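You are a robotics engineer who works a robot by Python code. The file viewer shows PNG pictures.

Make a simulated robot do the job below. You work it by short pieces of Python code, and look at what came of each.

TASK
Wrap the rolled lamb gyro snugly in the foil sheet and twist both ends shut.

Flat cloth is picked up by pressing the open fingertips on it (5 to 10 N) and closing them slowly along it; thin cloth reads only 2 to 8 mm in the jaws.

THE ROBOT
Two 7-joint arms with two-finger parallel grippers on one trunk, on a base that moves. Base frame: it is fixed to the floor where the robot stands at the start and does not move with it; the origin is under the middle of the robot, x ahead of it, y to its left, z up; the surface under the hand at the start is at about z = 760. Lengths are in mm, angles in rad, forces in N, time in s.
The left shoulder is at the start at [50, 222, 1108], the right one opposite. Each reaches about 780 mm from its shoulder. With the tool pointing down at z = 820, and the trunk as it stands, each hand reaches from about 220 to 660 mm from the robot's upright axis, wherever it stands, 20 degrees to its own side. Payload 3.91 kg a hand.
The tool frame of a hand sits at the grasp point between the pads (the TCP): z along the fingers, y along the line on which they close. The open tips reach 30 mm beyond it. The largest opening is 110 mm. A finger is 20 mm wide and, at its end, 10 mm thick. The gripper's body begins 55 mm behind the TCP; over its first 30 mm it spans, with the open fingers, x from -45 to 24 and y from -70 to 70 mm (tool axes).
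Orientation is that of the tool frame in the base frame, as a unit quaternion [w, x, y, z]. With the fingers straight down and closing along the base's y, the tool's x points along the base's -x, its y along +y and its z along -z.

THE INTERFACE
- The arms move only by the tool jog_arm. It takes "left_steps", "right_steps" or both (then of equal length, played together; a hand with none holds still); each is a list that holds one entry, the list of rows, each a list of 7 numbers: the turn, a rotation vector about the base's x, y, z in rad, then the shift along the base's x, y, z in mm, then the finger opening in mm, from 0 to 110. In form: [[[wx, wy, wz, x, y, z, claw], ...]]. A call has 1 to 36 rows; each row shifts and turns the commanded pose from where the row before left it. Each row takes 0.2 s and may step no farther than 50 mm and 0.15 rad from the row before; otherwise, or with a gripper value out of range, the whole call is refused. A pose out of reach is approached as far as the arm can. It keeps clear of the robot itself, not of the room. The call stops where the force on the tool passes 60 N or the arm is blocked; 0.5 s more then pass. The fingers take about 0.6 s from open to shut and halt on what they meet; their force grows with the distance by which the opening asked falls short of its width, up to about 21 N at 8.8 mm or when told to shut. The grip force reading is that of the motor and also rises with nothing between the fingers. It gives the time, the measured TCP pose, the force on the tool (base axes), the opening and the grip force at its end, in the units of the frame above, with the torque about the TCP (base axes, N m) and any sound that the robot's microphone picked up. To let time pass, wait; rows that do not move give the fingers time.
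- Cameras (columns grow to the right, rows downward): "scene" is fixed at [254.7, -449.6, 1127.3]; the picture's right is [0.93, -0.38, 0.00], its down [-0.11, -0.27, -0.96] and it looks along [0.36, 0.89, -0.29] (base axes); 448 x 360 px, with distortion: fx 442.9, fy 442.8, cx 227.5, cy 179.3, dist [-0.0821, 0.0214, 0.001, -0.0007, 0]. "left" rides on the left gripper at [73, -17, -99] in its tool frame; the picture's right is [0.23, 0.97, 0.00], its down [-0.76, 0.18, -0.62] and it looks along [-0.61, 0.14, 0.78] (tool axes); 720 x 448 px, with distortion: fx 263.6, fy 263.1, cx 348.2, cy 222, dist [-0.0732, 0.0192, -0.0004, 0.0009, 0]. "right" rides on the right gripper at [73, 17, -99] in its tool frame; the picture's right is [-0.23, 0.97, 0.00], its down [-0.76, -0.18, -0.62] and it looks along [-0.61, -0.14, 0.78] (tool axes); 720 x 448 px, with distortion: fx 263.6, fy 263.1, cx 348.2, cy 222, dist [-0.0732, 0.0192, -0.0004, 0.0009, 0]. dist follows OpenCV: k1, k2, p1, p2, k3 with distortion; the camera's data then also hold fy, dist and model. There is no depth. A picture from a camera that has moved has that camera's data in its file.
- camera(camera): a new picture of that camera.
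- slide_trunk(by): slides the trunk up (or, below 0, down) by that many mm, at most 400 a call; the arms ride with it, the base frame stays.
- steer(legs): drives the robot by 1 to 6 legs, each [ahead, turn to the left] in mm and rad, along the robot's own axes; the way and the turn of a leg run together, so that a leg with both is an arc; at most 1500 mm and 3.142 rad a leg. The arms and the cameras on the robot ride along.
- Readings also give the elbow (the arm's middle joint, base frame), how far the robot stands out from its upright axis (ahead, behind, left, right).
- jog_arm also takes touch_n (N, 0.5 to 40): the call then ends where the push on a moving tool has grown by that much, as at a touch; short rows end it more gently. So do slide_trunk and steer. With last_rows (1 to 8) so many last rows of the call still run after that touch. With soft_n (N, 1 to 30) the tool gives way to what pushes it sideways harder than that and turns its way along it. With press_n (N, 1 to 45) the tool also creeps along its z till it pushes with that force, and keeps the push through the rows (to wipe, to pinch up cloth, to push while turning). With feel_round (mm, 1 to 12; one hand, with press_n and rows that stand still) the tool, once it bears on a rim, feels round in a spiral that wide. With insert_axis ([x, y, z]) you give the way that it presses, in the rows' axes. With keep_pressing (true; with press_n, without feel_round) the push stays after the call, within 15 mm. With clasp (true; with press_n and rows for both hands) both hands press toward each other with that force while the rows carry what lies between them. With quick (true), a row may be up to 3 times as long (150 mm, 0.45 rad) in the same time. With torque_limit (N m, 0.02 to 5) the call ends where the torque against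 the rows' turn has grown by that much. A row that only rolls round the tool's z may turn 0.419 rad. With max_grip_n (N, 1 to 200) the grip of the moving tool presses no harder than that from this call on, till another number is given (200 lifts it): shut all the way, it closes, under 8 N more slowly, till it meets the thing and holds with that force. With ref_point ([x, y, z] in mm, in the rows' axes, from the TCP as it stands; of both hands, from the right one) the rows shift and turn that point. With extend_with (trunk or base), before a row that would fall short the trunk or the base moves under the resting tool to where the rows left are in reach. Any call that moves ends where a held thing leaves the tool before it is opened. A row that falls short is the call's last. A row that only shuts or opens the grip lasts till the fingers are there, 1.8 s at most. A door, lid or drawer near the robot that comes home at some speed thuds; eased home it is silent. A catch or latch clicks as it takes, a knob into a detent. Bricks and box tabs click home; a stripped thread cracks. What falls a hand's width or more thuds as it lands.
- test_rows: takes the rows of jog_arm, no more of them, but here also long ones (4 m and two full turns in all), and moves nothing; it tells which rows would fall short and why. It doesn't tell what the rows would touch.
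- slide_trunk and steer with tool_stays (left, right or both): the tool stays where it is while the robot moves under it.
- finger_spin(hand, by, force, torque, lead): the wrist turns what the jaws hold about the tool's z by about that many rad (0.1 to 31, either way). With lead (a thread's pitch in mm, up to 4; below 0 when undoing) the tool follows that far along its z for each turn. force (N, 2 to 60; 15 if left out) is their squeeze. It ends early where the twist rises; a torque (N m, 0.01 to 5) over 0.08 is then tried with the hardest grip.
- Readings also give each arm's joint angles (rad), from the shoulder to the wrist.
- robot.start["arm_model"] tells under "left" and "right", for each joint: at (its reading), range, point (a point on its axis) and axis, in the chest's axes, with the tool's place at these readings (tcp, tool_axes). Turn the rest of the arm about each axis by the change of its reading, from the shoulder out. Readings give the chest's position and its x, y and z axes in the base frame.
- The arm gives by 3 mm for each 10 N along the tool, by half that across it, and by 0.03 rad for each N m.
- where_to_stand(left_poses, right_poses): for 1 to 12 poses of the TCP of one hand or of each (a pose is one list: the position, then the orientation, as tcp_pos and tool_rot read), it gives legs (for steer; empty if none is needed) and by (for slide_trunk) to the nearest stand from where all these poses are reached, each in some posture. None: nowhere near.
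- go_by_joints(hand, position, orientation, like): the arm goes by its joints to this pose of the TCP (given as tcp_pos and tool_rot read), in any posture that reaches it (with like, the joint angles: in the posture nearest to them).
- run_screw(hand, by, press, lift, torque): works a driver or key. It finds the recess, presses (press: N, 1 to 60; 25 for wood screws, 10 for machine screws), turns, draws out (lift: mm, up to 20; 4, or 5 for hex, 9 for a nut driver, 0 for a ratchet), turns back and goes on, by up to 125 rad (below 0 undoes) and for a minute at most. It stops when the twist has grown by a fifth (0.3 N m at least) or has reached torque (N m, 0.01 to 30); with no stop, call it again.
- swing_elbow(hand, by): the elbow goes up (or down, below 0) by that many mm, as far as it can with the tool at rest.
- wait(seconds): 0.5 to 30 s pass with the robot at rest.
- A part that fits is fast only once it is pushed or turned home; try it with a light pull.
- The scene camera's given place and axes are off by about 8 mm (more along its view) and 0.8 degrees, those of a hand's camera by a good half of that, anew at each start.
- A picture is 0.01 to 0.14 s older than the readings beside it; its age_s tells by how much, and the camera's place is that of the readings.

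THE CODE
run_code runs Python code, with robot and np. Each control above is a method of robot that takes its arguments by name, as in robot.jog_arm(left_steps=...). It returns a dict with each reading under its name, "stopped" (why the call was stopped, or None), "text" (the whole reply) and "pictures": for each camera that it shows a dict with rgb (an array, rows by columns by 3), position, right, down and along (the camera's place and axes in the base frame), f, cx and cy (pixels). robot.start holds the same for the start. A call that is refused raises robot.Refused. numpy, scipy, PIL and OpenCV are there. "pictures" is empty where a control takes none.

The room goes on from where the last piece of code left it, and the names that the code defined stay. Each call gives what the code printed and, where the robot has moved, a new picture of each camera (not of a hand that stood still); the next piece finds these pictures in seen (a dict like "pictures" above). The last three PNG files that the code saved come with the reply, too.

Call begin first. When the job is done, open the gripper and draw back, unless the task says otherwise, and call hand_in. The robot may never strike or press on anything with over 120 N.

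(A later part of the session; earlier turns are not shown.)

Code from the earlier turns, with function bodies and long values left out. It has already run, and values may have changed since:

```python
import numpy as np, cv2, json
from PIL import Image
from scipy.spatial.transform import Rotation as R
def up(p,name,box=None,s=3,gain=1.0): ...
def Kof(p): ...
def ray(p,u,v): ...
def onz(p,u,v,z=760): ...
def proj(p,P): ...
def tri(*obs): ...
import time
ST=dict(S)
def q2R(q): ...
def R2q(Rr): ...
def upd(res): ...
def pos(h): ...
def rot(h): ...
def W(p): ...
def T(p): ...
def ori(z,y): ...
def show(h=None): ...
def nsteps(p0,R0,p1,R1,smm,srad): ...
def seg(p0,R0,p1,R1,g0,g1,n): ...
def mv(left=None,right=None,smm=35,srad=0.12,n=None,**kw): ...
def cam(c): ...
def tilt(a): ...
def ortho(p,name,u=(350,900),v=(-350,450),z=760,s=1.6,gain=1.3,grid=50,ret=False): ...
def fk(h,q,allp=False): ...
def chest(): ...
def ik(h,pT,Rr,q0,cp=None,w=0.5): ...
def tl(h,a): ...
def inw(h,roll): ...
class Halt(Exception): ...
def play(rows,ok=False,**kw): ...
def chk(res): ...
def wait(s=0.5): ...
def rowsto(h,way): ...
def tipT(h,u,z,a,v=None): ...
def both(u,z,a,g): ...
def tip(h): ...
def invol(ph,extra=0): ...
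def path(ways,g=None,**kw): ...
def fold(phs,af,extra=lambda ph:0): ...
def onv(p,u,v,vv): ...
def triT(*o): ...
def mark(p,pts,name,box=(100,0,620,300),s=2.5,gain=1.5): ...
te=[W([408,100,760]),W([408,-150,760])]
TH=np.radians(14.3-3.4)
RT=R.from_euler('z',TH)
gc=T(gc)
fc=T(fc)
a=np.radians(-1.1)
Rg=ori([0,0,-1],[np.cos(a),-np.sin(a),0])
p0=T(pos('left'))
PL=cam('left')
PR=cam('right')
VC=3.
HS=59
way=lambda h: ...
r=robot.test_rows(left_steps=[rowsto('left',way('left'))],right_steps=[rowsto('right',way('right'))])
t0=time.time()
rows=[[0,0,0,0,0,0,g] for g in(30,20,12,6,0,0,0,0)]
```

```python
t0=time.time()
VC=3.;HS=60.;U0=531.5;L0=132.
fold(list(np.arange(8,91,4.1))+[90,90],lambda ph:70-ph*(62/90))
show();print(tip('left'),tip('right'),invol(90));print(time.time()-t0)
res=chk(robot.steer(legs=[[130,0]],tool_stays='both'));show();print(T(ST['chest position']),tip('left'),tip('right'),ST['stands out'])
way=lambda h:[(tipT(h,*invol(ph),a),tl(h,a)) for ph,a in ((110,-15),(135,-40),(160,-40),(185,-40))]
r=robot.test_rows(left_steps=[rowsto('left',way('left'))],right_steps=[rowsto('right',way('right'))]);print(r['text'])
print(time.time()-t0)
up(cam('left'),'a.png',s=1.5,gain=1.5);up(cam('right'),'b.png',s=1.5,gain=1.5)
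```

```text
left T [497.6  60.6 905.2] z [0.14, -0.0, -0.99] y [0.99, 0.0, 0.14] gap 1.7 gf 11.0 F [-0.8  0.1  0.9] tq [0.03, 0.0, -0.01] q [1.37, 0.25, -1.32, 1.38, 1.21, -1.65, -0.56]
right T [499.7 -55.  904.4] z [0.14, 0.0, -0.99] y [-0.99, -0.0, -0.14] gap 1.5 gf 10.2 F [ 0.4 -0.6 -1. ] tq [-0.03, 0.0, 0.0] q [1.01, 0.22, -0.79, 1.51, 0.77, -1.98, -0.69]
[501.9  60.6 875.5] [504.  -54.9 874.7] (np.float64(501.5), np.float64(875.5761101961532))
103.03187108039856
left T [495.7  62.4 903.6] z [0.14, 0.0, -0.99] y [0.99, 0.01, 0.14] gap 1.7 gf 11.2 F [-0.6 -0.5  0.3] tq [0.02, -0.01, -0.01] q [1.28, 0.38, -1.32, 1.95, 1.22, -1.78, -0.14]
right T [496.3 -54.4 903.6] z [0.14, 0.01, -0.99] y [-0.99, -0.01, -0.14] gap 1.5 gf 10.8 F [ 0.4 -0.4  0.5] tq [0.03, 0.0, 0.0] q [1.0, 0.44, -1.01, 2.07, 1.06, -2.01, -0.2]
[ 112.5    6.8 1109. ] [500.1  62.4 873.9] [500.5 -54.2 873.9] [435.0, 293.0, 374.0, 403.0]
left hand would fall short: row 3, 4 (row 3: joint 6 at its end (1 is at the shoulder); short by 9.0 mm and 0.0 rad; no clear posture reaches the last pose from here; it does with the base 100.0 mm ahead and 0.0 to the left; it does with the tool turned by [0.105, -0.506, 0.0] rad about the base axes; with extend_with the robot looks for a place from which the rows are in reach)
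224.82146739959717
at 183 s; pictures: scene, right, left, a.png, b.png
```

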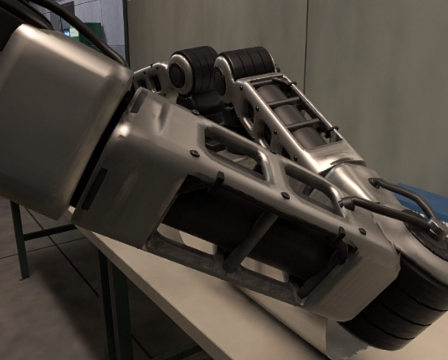

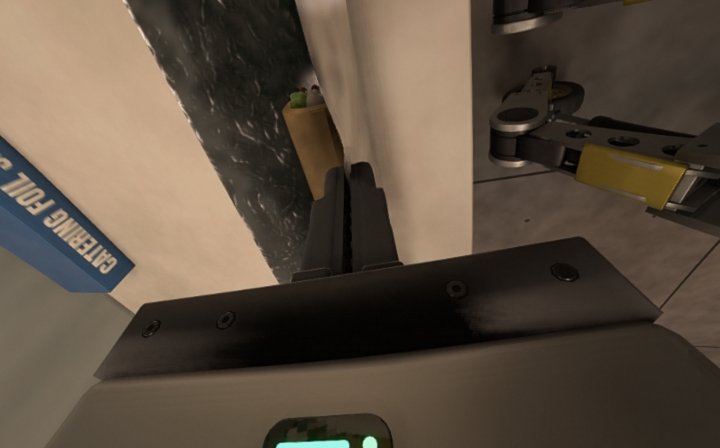

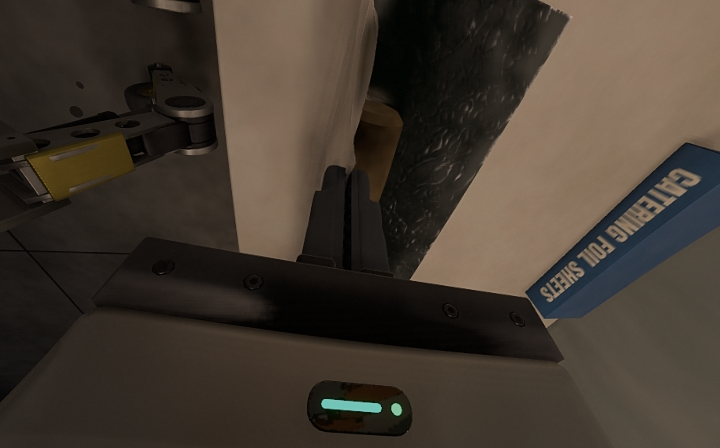

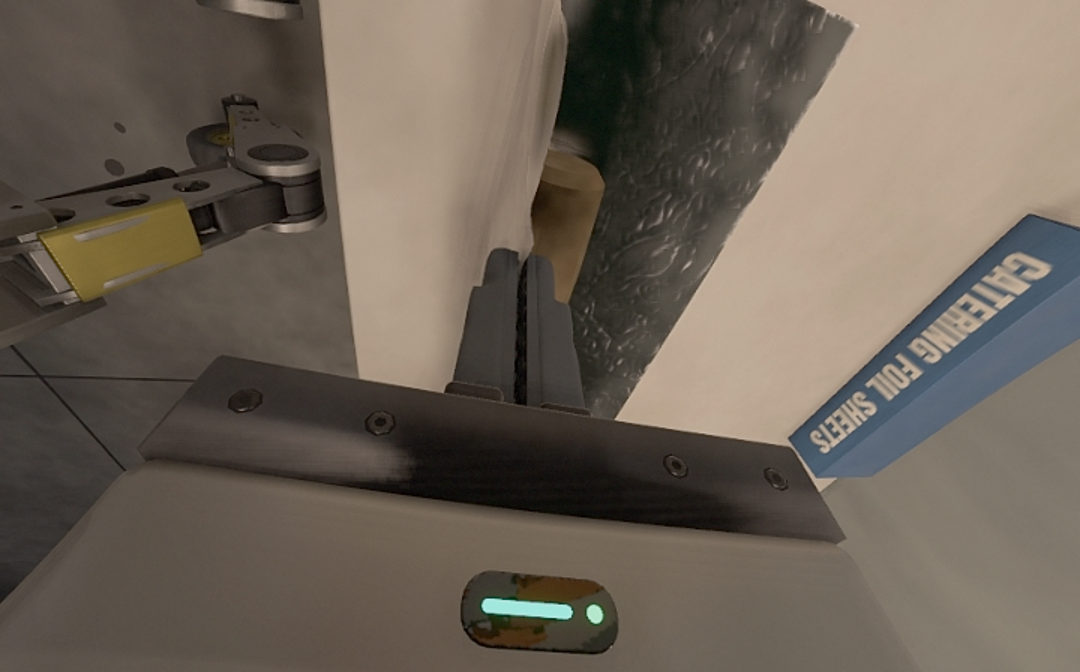

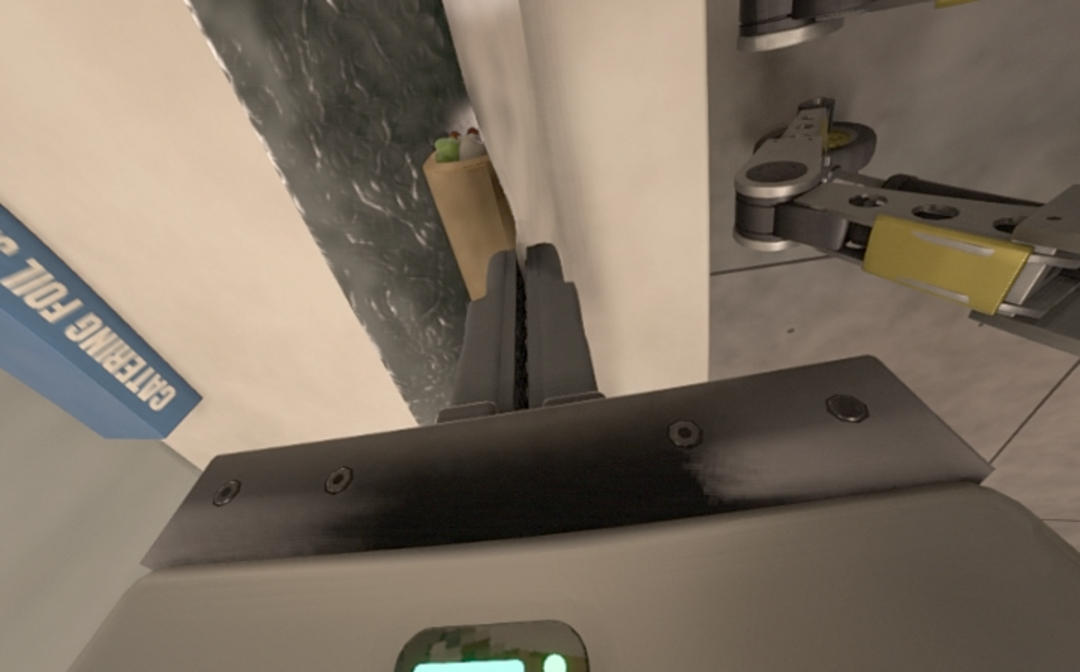

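```python
t0=time.time()
print(T(ST['left_elbow']),T(ST['right_elbow']))
res=chk(robot.swing_elbow(hand='right',by=120));show();print(T(ST['left_elbow']),T(ST['right_elbow']),tip('left'),tip('right'))
for am in(-30,-35):
    way=lambda h:[(tipT(h,*invol(ph),a),tl(h,a)) for ph,a in ((110,-12),(135,am),(160,am),(185,am))]
    r=robot.test_rows(left_steps=[rowsto('left',way('left'))],right_steps=[rowsto('right',way('right'))]);print(am,r['text'])
print(time.time()-t0)
```

```text
[ 417.8  337.7 1033. ] [ 418.5 -312.1  968.8]
left T [496.2  62.5 903.7] z [0.14, 0.0, -0.99] y [0.99, 0.01, 0.14] gap 1.7 gf 10.6 F [ 1.   0.3 -1. ] tq [-0.03, -0.01, 0.0] q [1.29, 0.38, -1.31, 1.95, 1.23, -1.78, -0.14]
right T [496.5 -54.4 903.5] z [0.14, 0.01, -0.99] y [-0.99, -0.01, -0.14] gap 1.5 gf 10.6 F [-0.9  0.6 -0.4] tq [-0.01, 0.0, -0.01] q [1.48, 0.58, -1.52, 2.07, 1.36, -1.6, -0.03]
[ 415.9  340.2 1030. ] [ 442.6 -342.4 1080. ] [500.5  62.5 874. ] [500.7 -54.2 873.8]
-30 every row is in reach
-35 every row is in reach
36.27575182914734
at 185 s; pictures: scene
```

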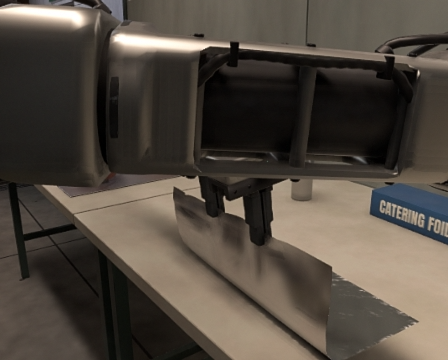

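```python
t0=time.time()
fold([91,92]+list(np.arange(95,176,5))+[178,178,178],lambda ph:max(-35,8-(ph-90)*0.9),lambda ph:(ph-90)/90*1.0)
show();print(tip('left'),tip('right'),invol(178,1));print(time.time()-t0)
up(cam('scene'),'a.png',box=(100,140,448,360),s=3,gain=1.3)
up(cam('left'),'b.png',box=(150,0,600,300),s=2.5,gain=1.5);up(cam('right'),'c.png',box=(150,0,600,300),s=2.5,gain=1.5)
```

```text
left T [587.2  63.2 846.3] z [-0.57, -0.0, -0.82] y [0.82, 0.0, -0.57] gap 1.7 gf 10.5 F [ 0.6 -0.7  0.1] tq [0.0, 0.03, 0.0] q [1.37, -0.16, -1.53, 0.4, 1.72, -1.95, -1.03]
right T [586.4 -57.3 845.7] z [-0.57, -0.0, -0.82] y [-0.82, -0.0, 0.57] gap 1.5 gf 10.4 F [-0.4 -1.   0. ] tq [0.03, -0.02, -0.03] q [1.37, 0.18, -1.56, 0.82, 1.84, -1.88, -0.82]
[570.1  63.1 821.7] [569.3 -57.4 821.1] (np.float64(570.2281883123609), np.float64(822.0707044658537))
134.15549993515015
at 189 s; pictures: scene, right, left, a.png, b.png, c.png
```

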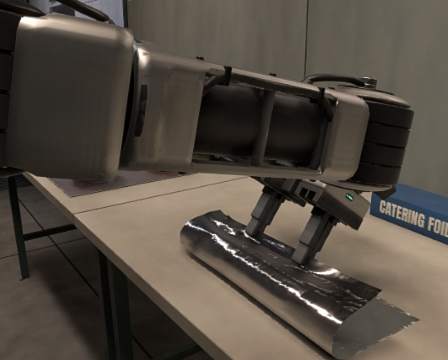

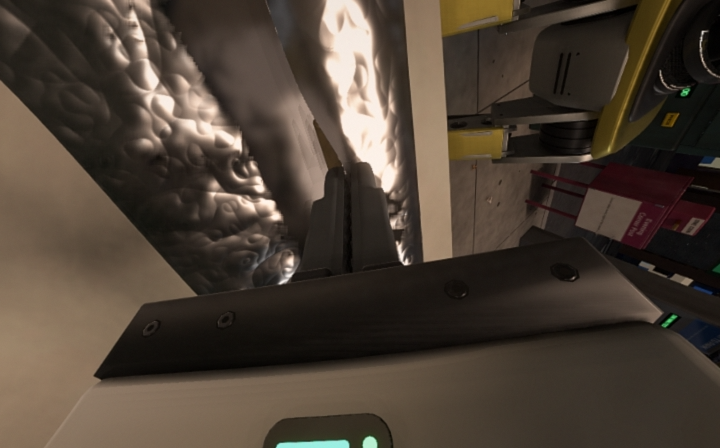

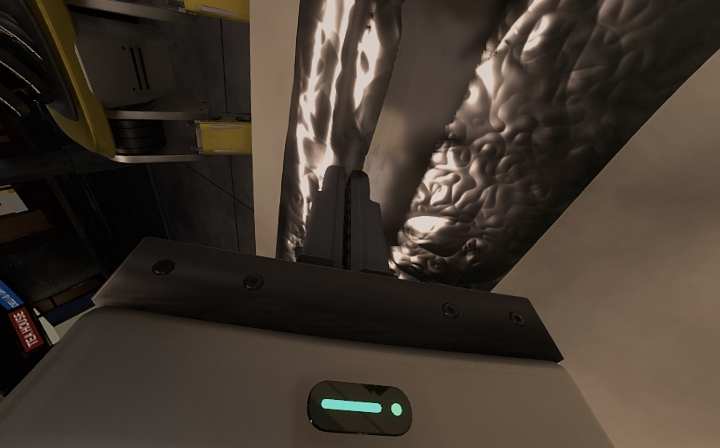

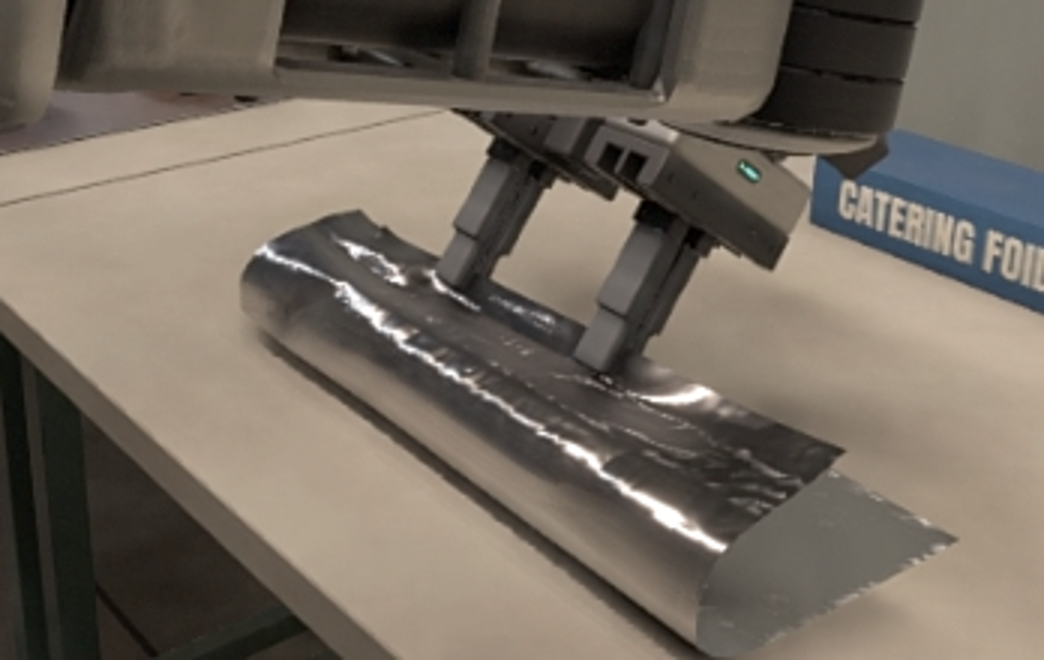

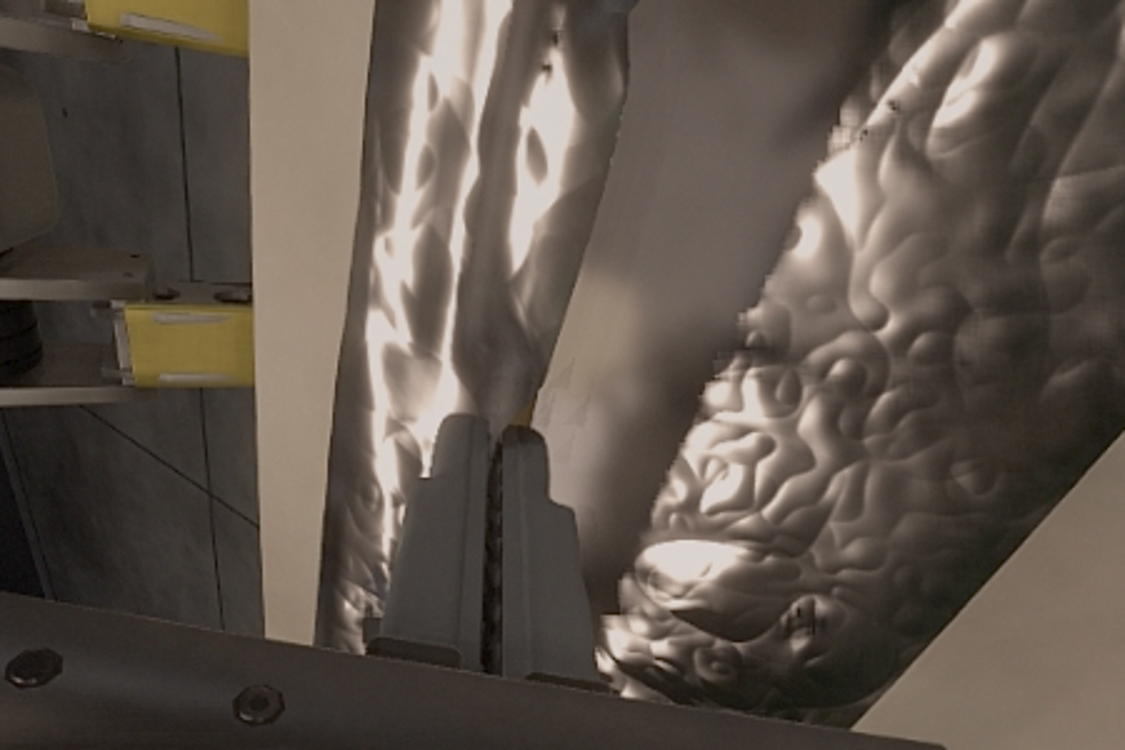

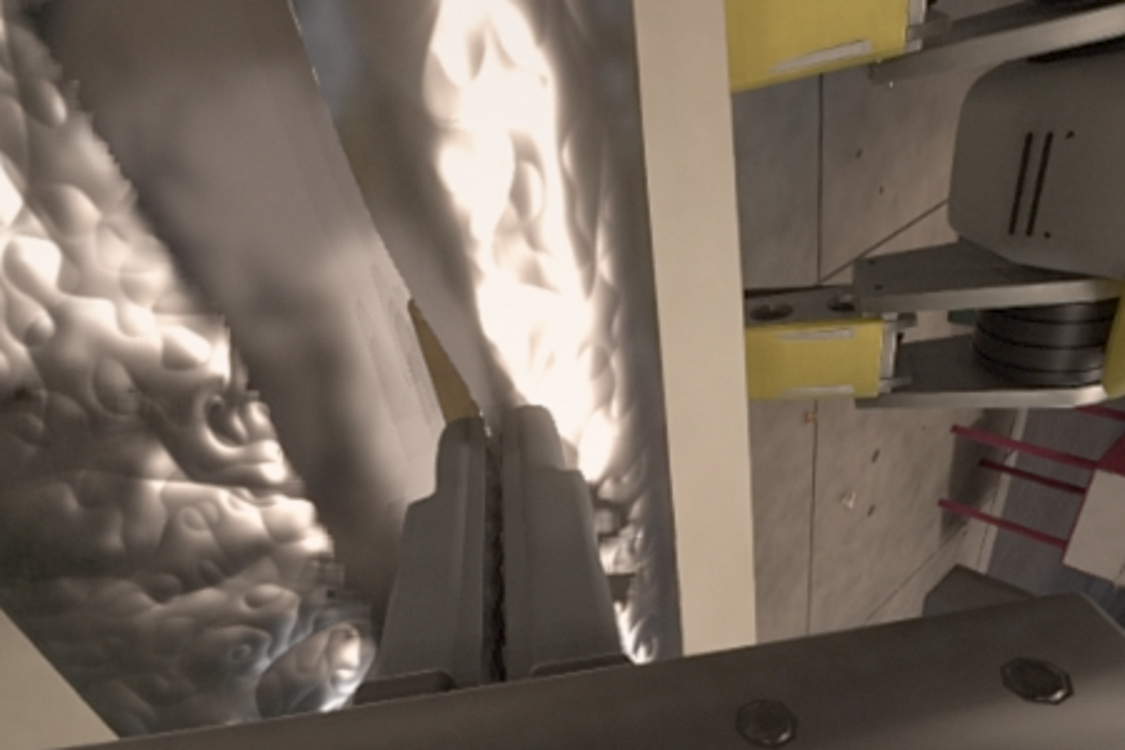

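```python
t0=time.time()
play({'left':[[0,0,0,0,0,0,g] for g in(5,10,14,14)]})
p=T(pos('left'));zt=T(rot('left').apply([0,0,1]))
mv(left=(p+[-2,6,34],tl('left',-27),14),smm=8)
mv(left=([575,130,930],tl('left',-10),60),smm=25)
RV=ori([0,-0.6,-0.8],[1,0,0])
mv(left=([545,255,860],RV,110),smm=25);wait()
show();print(time.time()-t0)
up(cam('scene'),'a.png',box=(100,140,448,360),s=3,gain=1.3)
def face(p,name,vv,u=(470,700),z=(740,880),s=4,gain=1.7,circ=None,ret=False):
    "rectify onto the plane v=vv, u to the right, z up"
    H=int((z[1]-z[0])*s);Wd=int((u[1]-u[0])*s)
    Zz,U=np.meshgrid(z[1]-np.arange(H)/s,u[0]+np.arange(Wd)/s,indexing='ij')
    P=RT.apply(np.stack([U.ravel(),np.full(U.size,vv),Zz.ravel()],1))-p['position']
    c=P@np.array([p['right'],p['down'],p['along']]).T
    x=c[:,0]/c[:,2];y=c[:,1]/c[:,2];r2=x*x+y*y;k1,k2,p1,p2,k3=p['dist'];f=1+k1*r2+k2*r2**2
    mx=p['f']*(x*f+2*p1*x*y+p2*(r2+2*x*x))+p['cx'];my=p['fy']*(y*f+p1*(r2+2*y*y)+2*p2*x*y)+p['cy'];mx[c[:,2]<=0]=-9
    im=cv2.remap(p['rgb'],mx.reshape(H,Wd).astype(np.float32),my.reshape(H,Wd).astype(np.float32),cv2.INTER_CUBIC)
    im=(255*(im/255.)**(1/gain)).astype(np.uint8);ov=im.copy()
    for a in range(int(np.ceil(z[0]/20))*20,z[1],20):
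        yy=int((z[1]-a)*s);cv2.line(ov,(0,yy),(Wd,yy),(0,255,255),1)
        for o in(im,ov):cv2.putText(o,str(a),(2,yy-2),0,0.45,(255,255,0),1)
    for b in range(int(np.ceil(u[0]/20))*20,u[1],20):
        xx=int((b-u[0])*s);cv2.line(ov,(xx,0),(xx,H),(0,255,255),1)
        for o in(im,ov):cv2.putText(o,str(b),(xx+2,12),0,0.45,(255,255,0),1)
    im=cv2.addWeighted(im,0.78,ov,0.22,0)
    if circ: cv2.circle(im,(int((circ[0]-u[0])*s),int((z[1]-circ[1])*s)),int(circ[2]*s),(0,255,0),1)
    if ret: return im
    Image.fromarray(im).save(name)
PL=cam('left')
Image.fromarray(np.vstack([face(PL,'',188,circ=(U0,790.5,30),ret=True),face(PL,'',87,circ=(U0,790.5,30),ret=True)])).save('b.png')
```

```text
left T [545.8 254.1 860.6] z [-0.0, -0.6, -0.8] y [1.0, -0.0, -0.0] gap 110.1 gf 0.1 F [ 0.1 -0.5  0.2] tq [-0.02, 0.03, 0.02] q [1.12, 1.05, -1.26, 1.64, 1.94, -1.22, -1.2]
right T [586.7 -57.7 845.7] z [-0.57, -0.0, -0.82] y [-0.82, -0.0, 0.57] gap 1.5 gf 10.3 F [-0.5 -0.6 -0.6] tq [0.0, -0.02, 0.03] q [1.38, 0.18, -1.58, 0.83, 1.87, -1.88, -0.82]
83.5049467086792
at 196 s; pictures: scene, left, a.png, b.png
```

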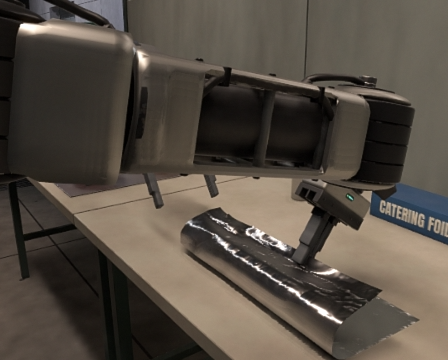

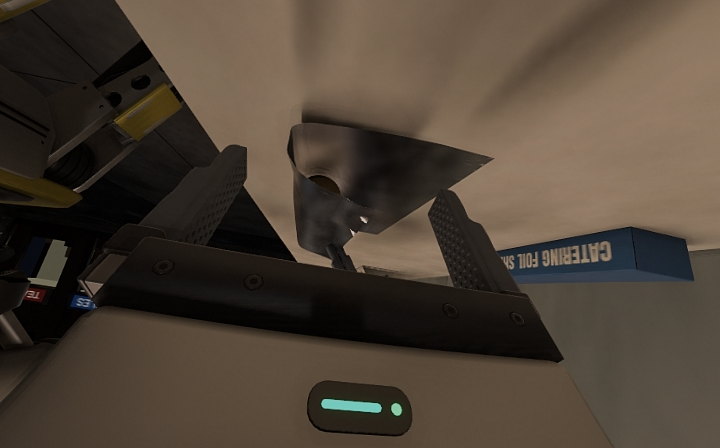

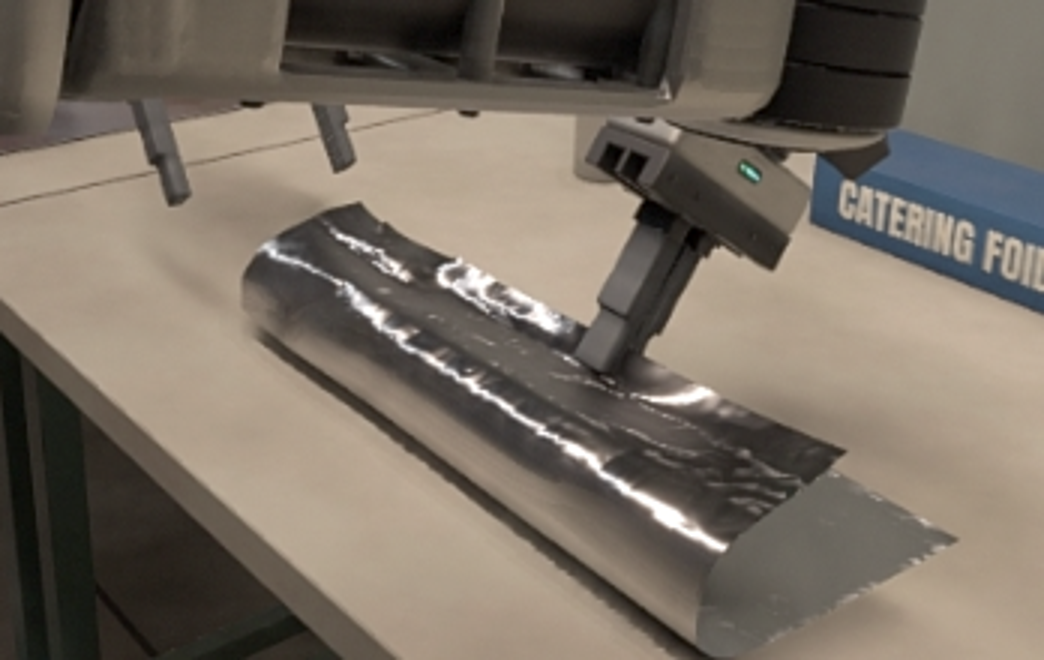

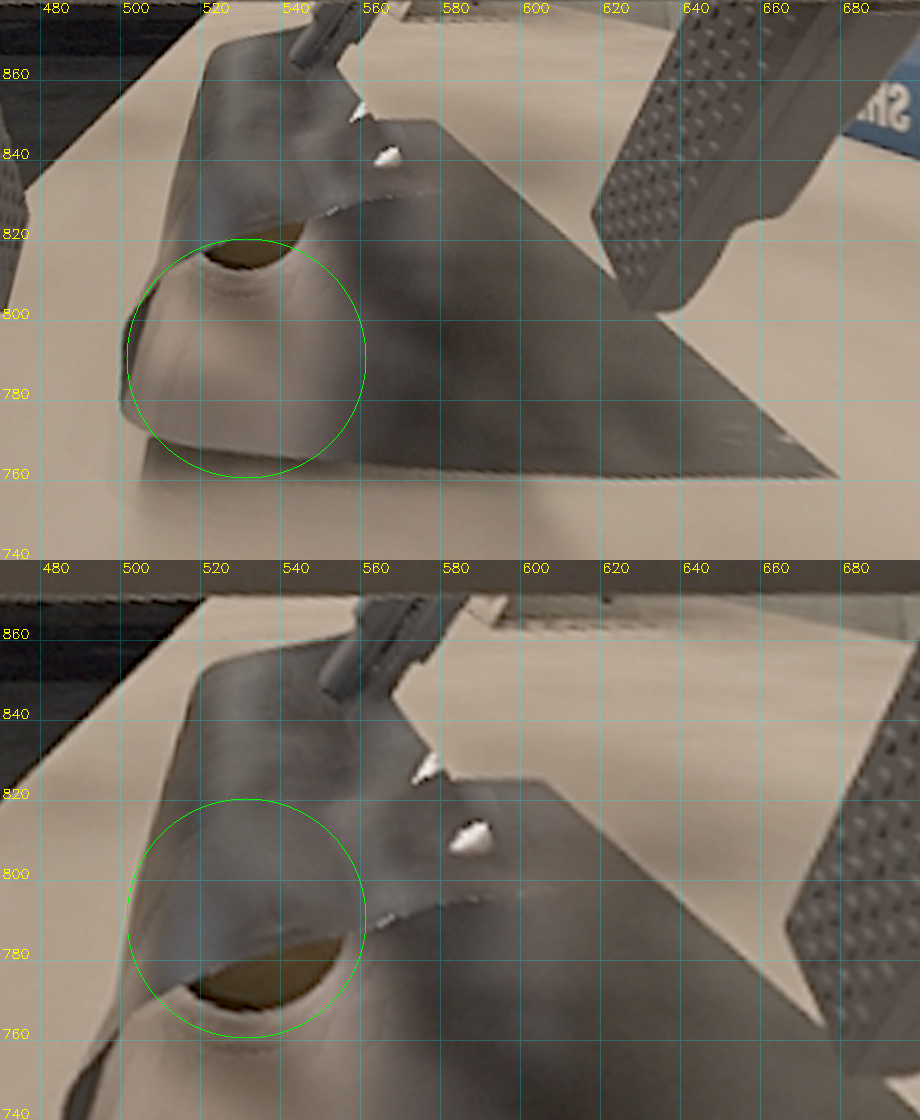

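```python
t0=time.time()
UC=532.5;ZG=790.5;VH={'left':61.,'right':-57.}
def gp(h,a,s,uc=None,v=None,dz=0):
    ar=np.radians(a);uc=UC if uc is None else uc
    return tipT(h,uc+s*np.sin(ar),ZG+dz-s*np.cos(ar),a,VH[h] if v is None else v),tl(h,a)
mv(left=([530,150,920],tl('left',10),76),smm=25)
mv(left=(*gp('left',15,-75),76),smm=20);wait()
mv(left=(*gp('left',15,-42),76),smm=8);wait()
show();print(tip('left'))
ways={'left':[(*gp('left',15,s),76) for s in(-37,-32,-28,-25,-23,-21,-19,-17,-17,-17)],
      'right':[(tipT('right',*invol(ph,1),-35,-57.4),tl('right',-35),0) for ph in(178,178,178,179,181,183,186,188,188,188)]}
path(ways)
show();print(tip('left'),tip('right'),time.time()-t0)
up(cam('scene'),'a.png',box=(100,140,448,360),s=3,gain=1.3)
up(cam('left'),'b.png',box=(150,0,600,300),s=2.5,gain=1.5)
```

```text
left T [515.8  62.1 860. ] z [0.26, -0.0, -0.97] y [0.97, -0.0, 0.26] gap 75.7 gf 0.1 F [-0.7  0.   0. ] tq [0.02, 0.0, -0.01] q [1.39, 0.41, -1.59, 1.94, 1.12, -1.52, -0.09]
right T [587.7 -55.8 846. ] z [-0.57, -0.0, -0.82] y [-0.82, -0.0, 0.57] gap 1.5 gf 10.2 F [-0.4 -0.2  0.4] tq [-0.01, 0.04, 0.0] q [1.38, 0.18, -1.58, 0.82, 1.87, -1.87, -0.83]
[523.7  62.  831. ]
left T [520.   60.8 835.8] z [0.26, -0.0, -0.97] y [0.97, 0.0, 0.26] gap 75.7 gf 0.0 F [ 0.6  0.8 -0.1] tq [0.01, 0.0, -0.02] q [1.35, 0.39, -1.62, 1.9, 1.07, -1.48, -0.09]
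right T [587.5 -58.7 842.6] z [-0.57, -0.0, -0.82] y [-0.82, -0.0, 0.57] gap 1.5 gf 10.9 F [ 0.2  0.4 -0.3] tq [0.01, -0.05, 0.01] q [1.37, 0.18, -1.58, 0.82, 1.86, -1.87, -0.83]
[527.7  60.8 806.8] [570.3 -58.7 818. ] 80.80700397491455
at 203 s; pictures: scene, right, left, a.png, b.png
```

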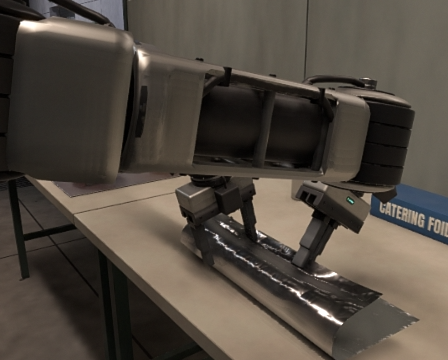

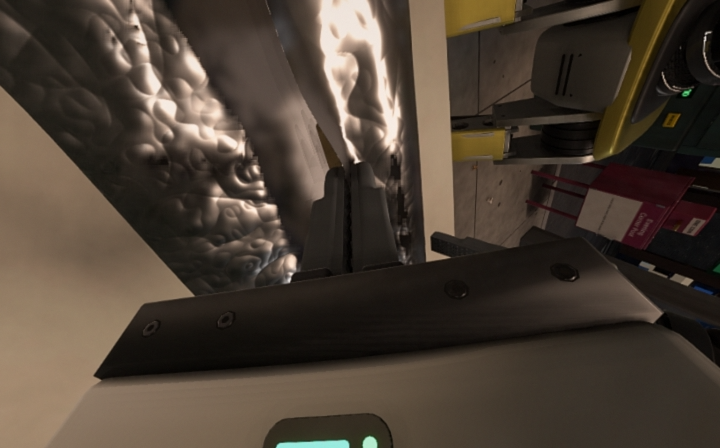

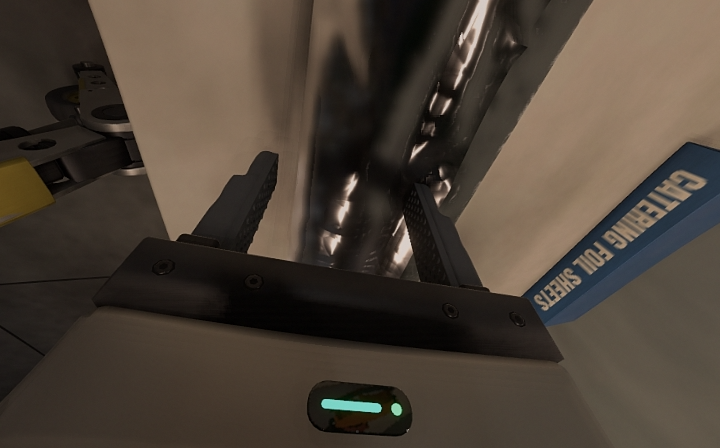

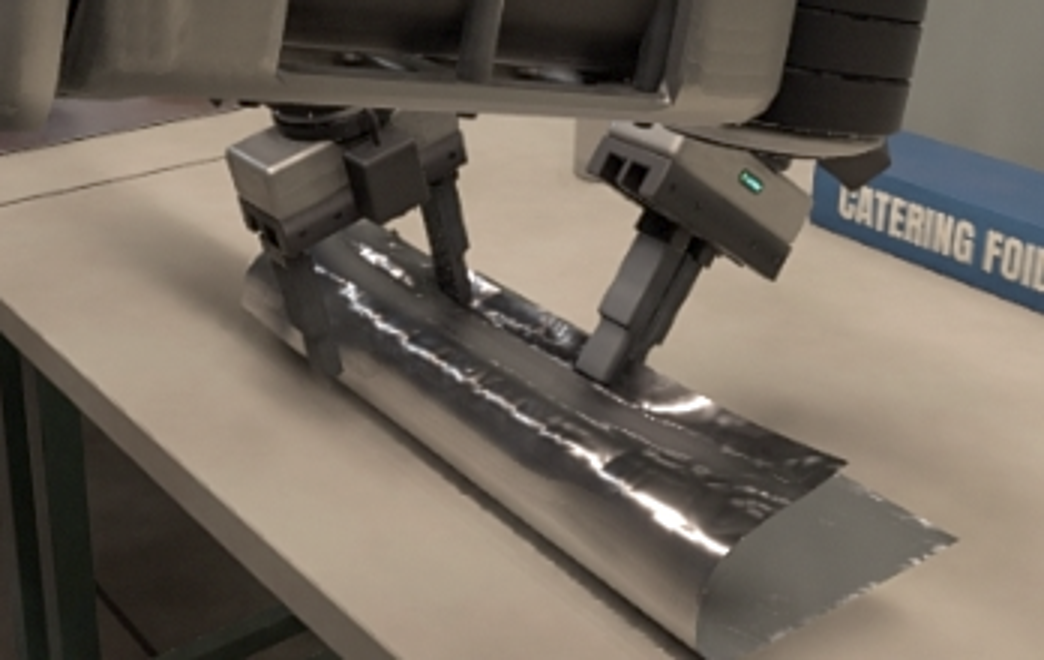

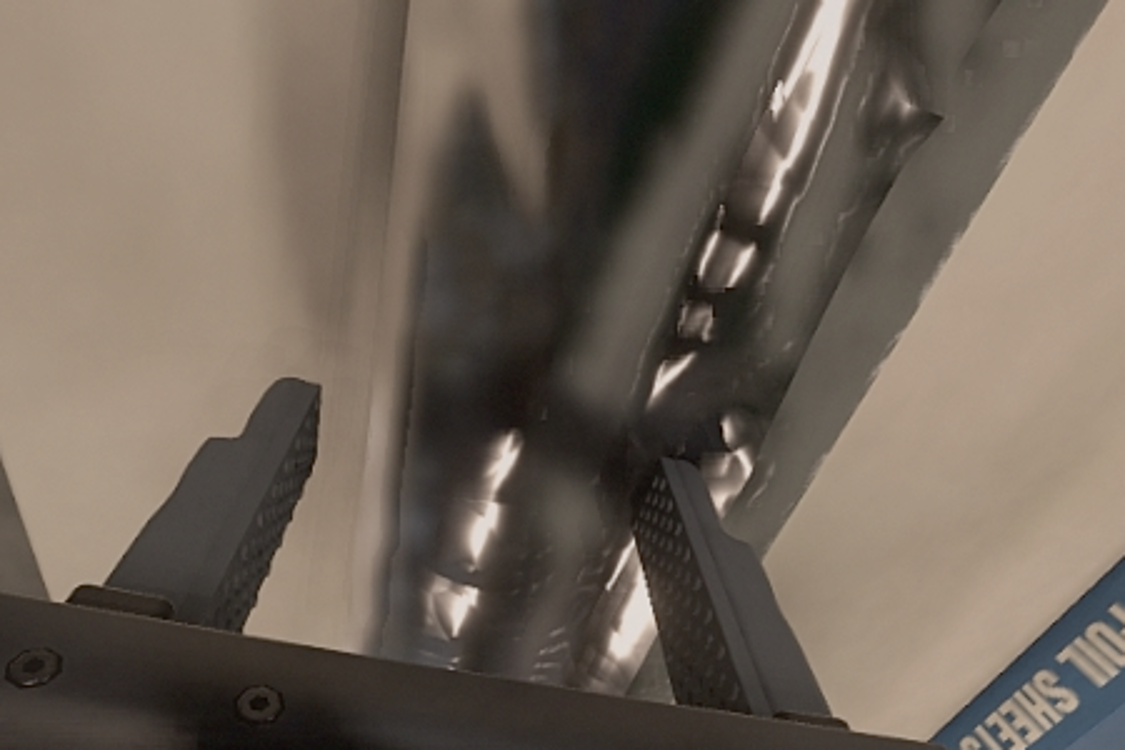

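```python
t0=time.time()
play({'right':[[0,0,0,0,0,0,g] for g in(5,9,12,12)]})
p=T(pos('right'))
mv(right=(p+[10,0,12],None,12),n=3)
mv(right=(p+[8,-6,45],tl('right',-25),12),smm=10)
up(cam('scene'),'a.png',box=(100,140,448,360),s=3,gain=1.3)
mv(right=([540,-75,905],tl('right',0),76),smm=25)
mv(right=(*gp('right',15,-70),76),smm=15);wait()
show();print(tip('left'),tip('right'),time.time()-t0)
up(cam('scene'),'b.png',box=(100,140,448,360),s=3,gain=1.3)
up(cam('right'),'c.png',box=(150,0,600,300),s=2.5,gain=1.5)
```

```text
left T [519.8  60.6 836. ] z [0.26, -0.0, -0.97] y [0.97, 0.0, 0.26] gap 75.7 gf 0.0 F [-0.2  0.4  0.3] tq [0.03, 0.03, -0.02] q [1.35, 0.39, -1.62, 1.89, 1.07, -1.48, -0.09]
right T [508.4 -58.1 888. ] z [0.25, 0.0, -0.97] y [-0.97, -0.0, -0.25] gap 76.7 gf 0.1 F [-0.7  0.8  0.2] tq [0.01, 0.03, 0.01] q [1.52, 0.59, -1.64, 2.11, 1.23, -1.51, 0.02]
[527.6  60.6 807. ] [515.9 -58.  859. ] 66.95403528213501
at 210 s; pictures: scene, right, a.png, b.png, c.png
```

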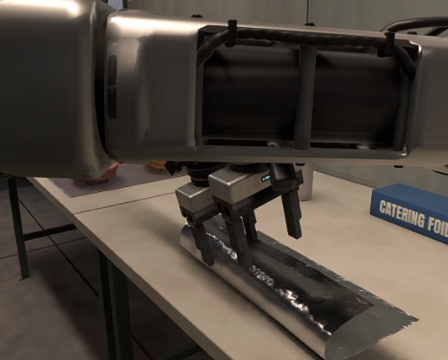

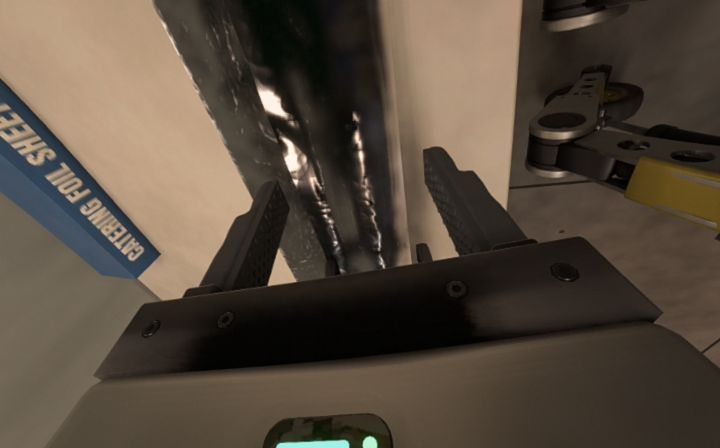

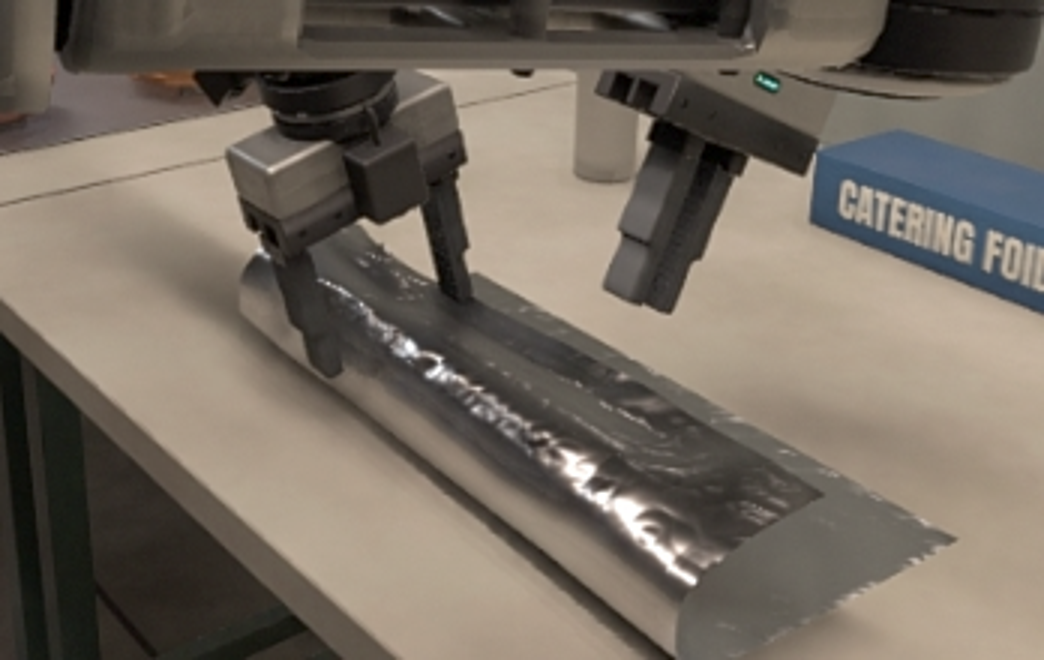

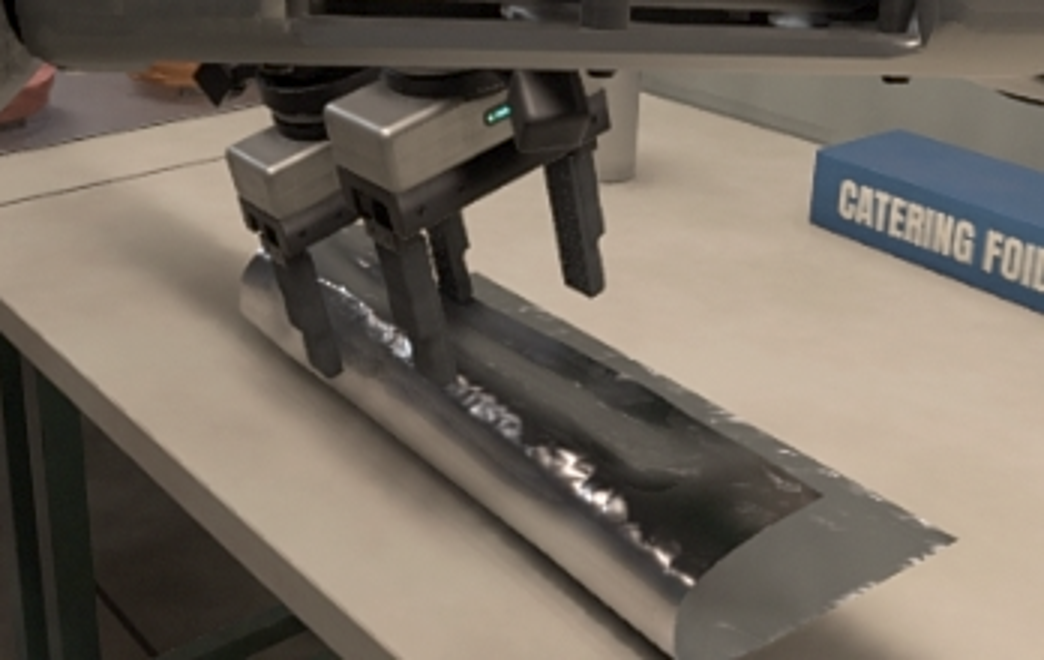

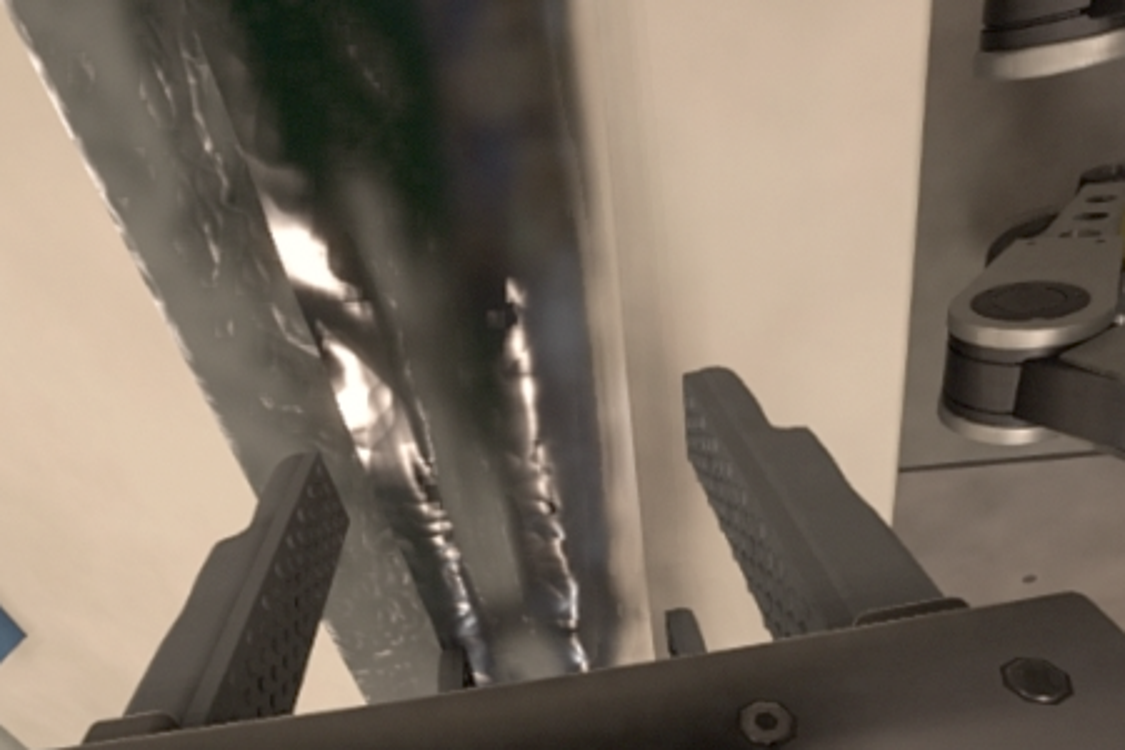

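```python
t0=time.time()
PR=cam('right')
Image.fromarray(np.vstack([ortho(PR,'',u=(470,620),v=(-190,90),s=3.5,z=z,grid=10,gain=1.6,ret=True) for z in(790,818)])).save('a.png')
mv(right=(*gp('right',15,-40),76),smm=10)
mv(right=(*gp('right',15,-17),76),smm=4);wait()
show();print(tip('left'),tip('right'),time.time()-t0)
up(cam('scene'),'b.png',box=(100,140,448,360),s=3,gain=1.3)
up(cam('right'),'c.png',box=(150,0,600,300),s=2.5,gain=1.5)
```

```text
left T [519.9  60.7 836. ] z [0.26, -0.0, -0.97] y [0.97, 0.0, 0.26] gap 75.7 gf 0.1 F [-0.3 -0.6  0. ] tq [0.01, -0.01, -0.01] q [1.37, 0.39, -1.63, 1.9, 1.09, -1.47, -0.09]
right T [521.5 -58.1 836.1] z [0.26, -0.01, -0.97] y [-0.97, 0.0, -0.26] gap 76.7 gf 0.1 F [-0.7 -0.5 -0.9] tq [0.0, 0.0, -0.01] q [1.45, 0.56, -1.73, 2.02, 1.12, -1.42, 0.02]
[527.6  60.7 807. ] [529.3 -58.2 807.1] 33.34481167793274
at 213 s; pictures: scene, right, a.png, b.png, c.png
```

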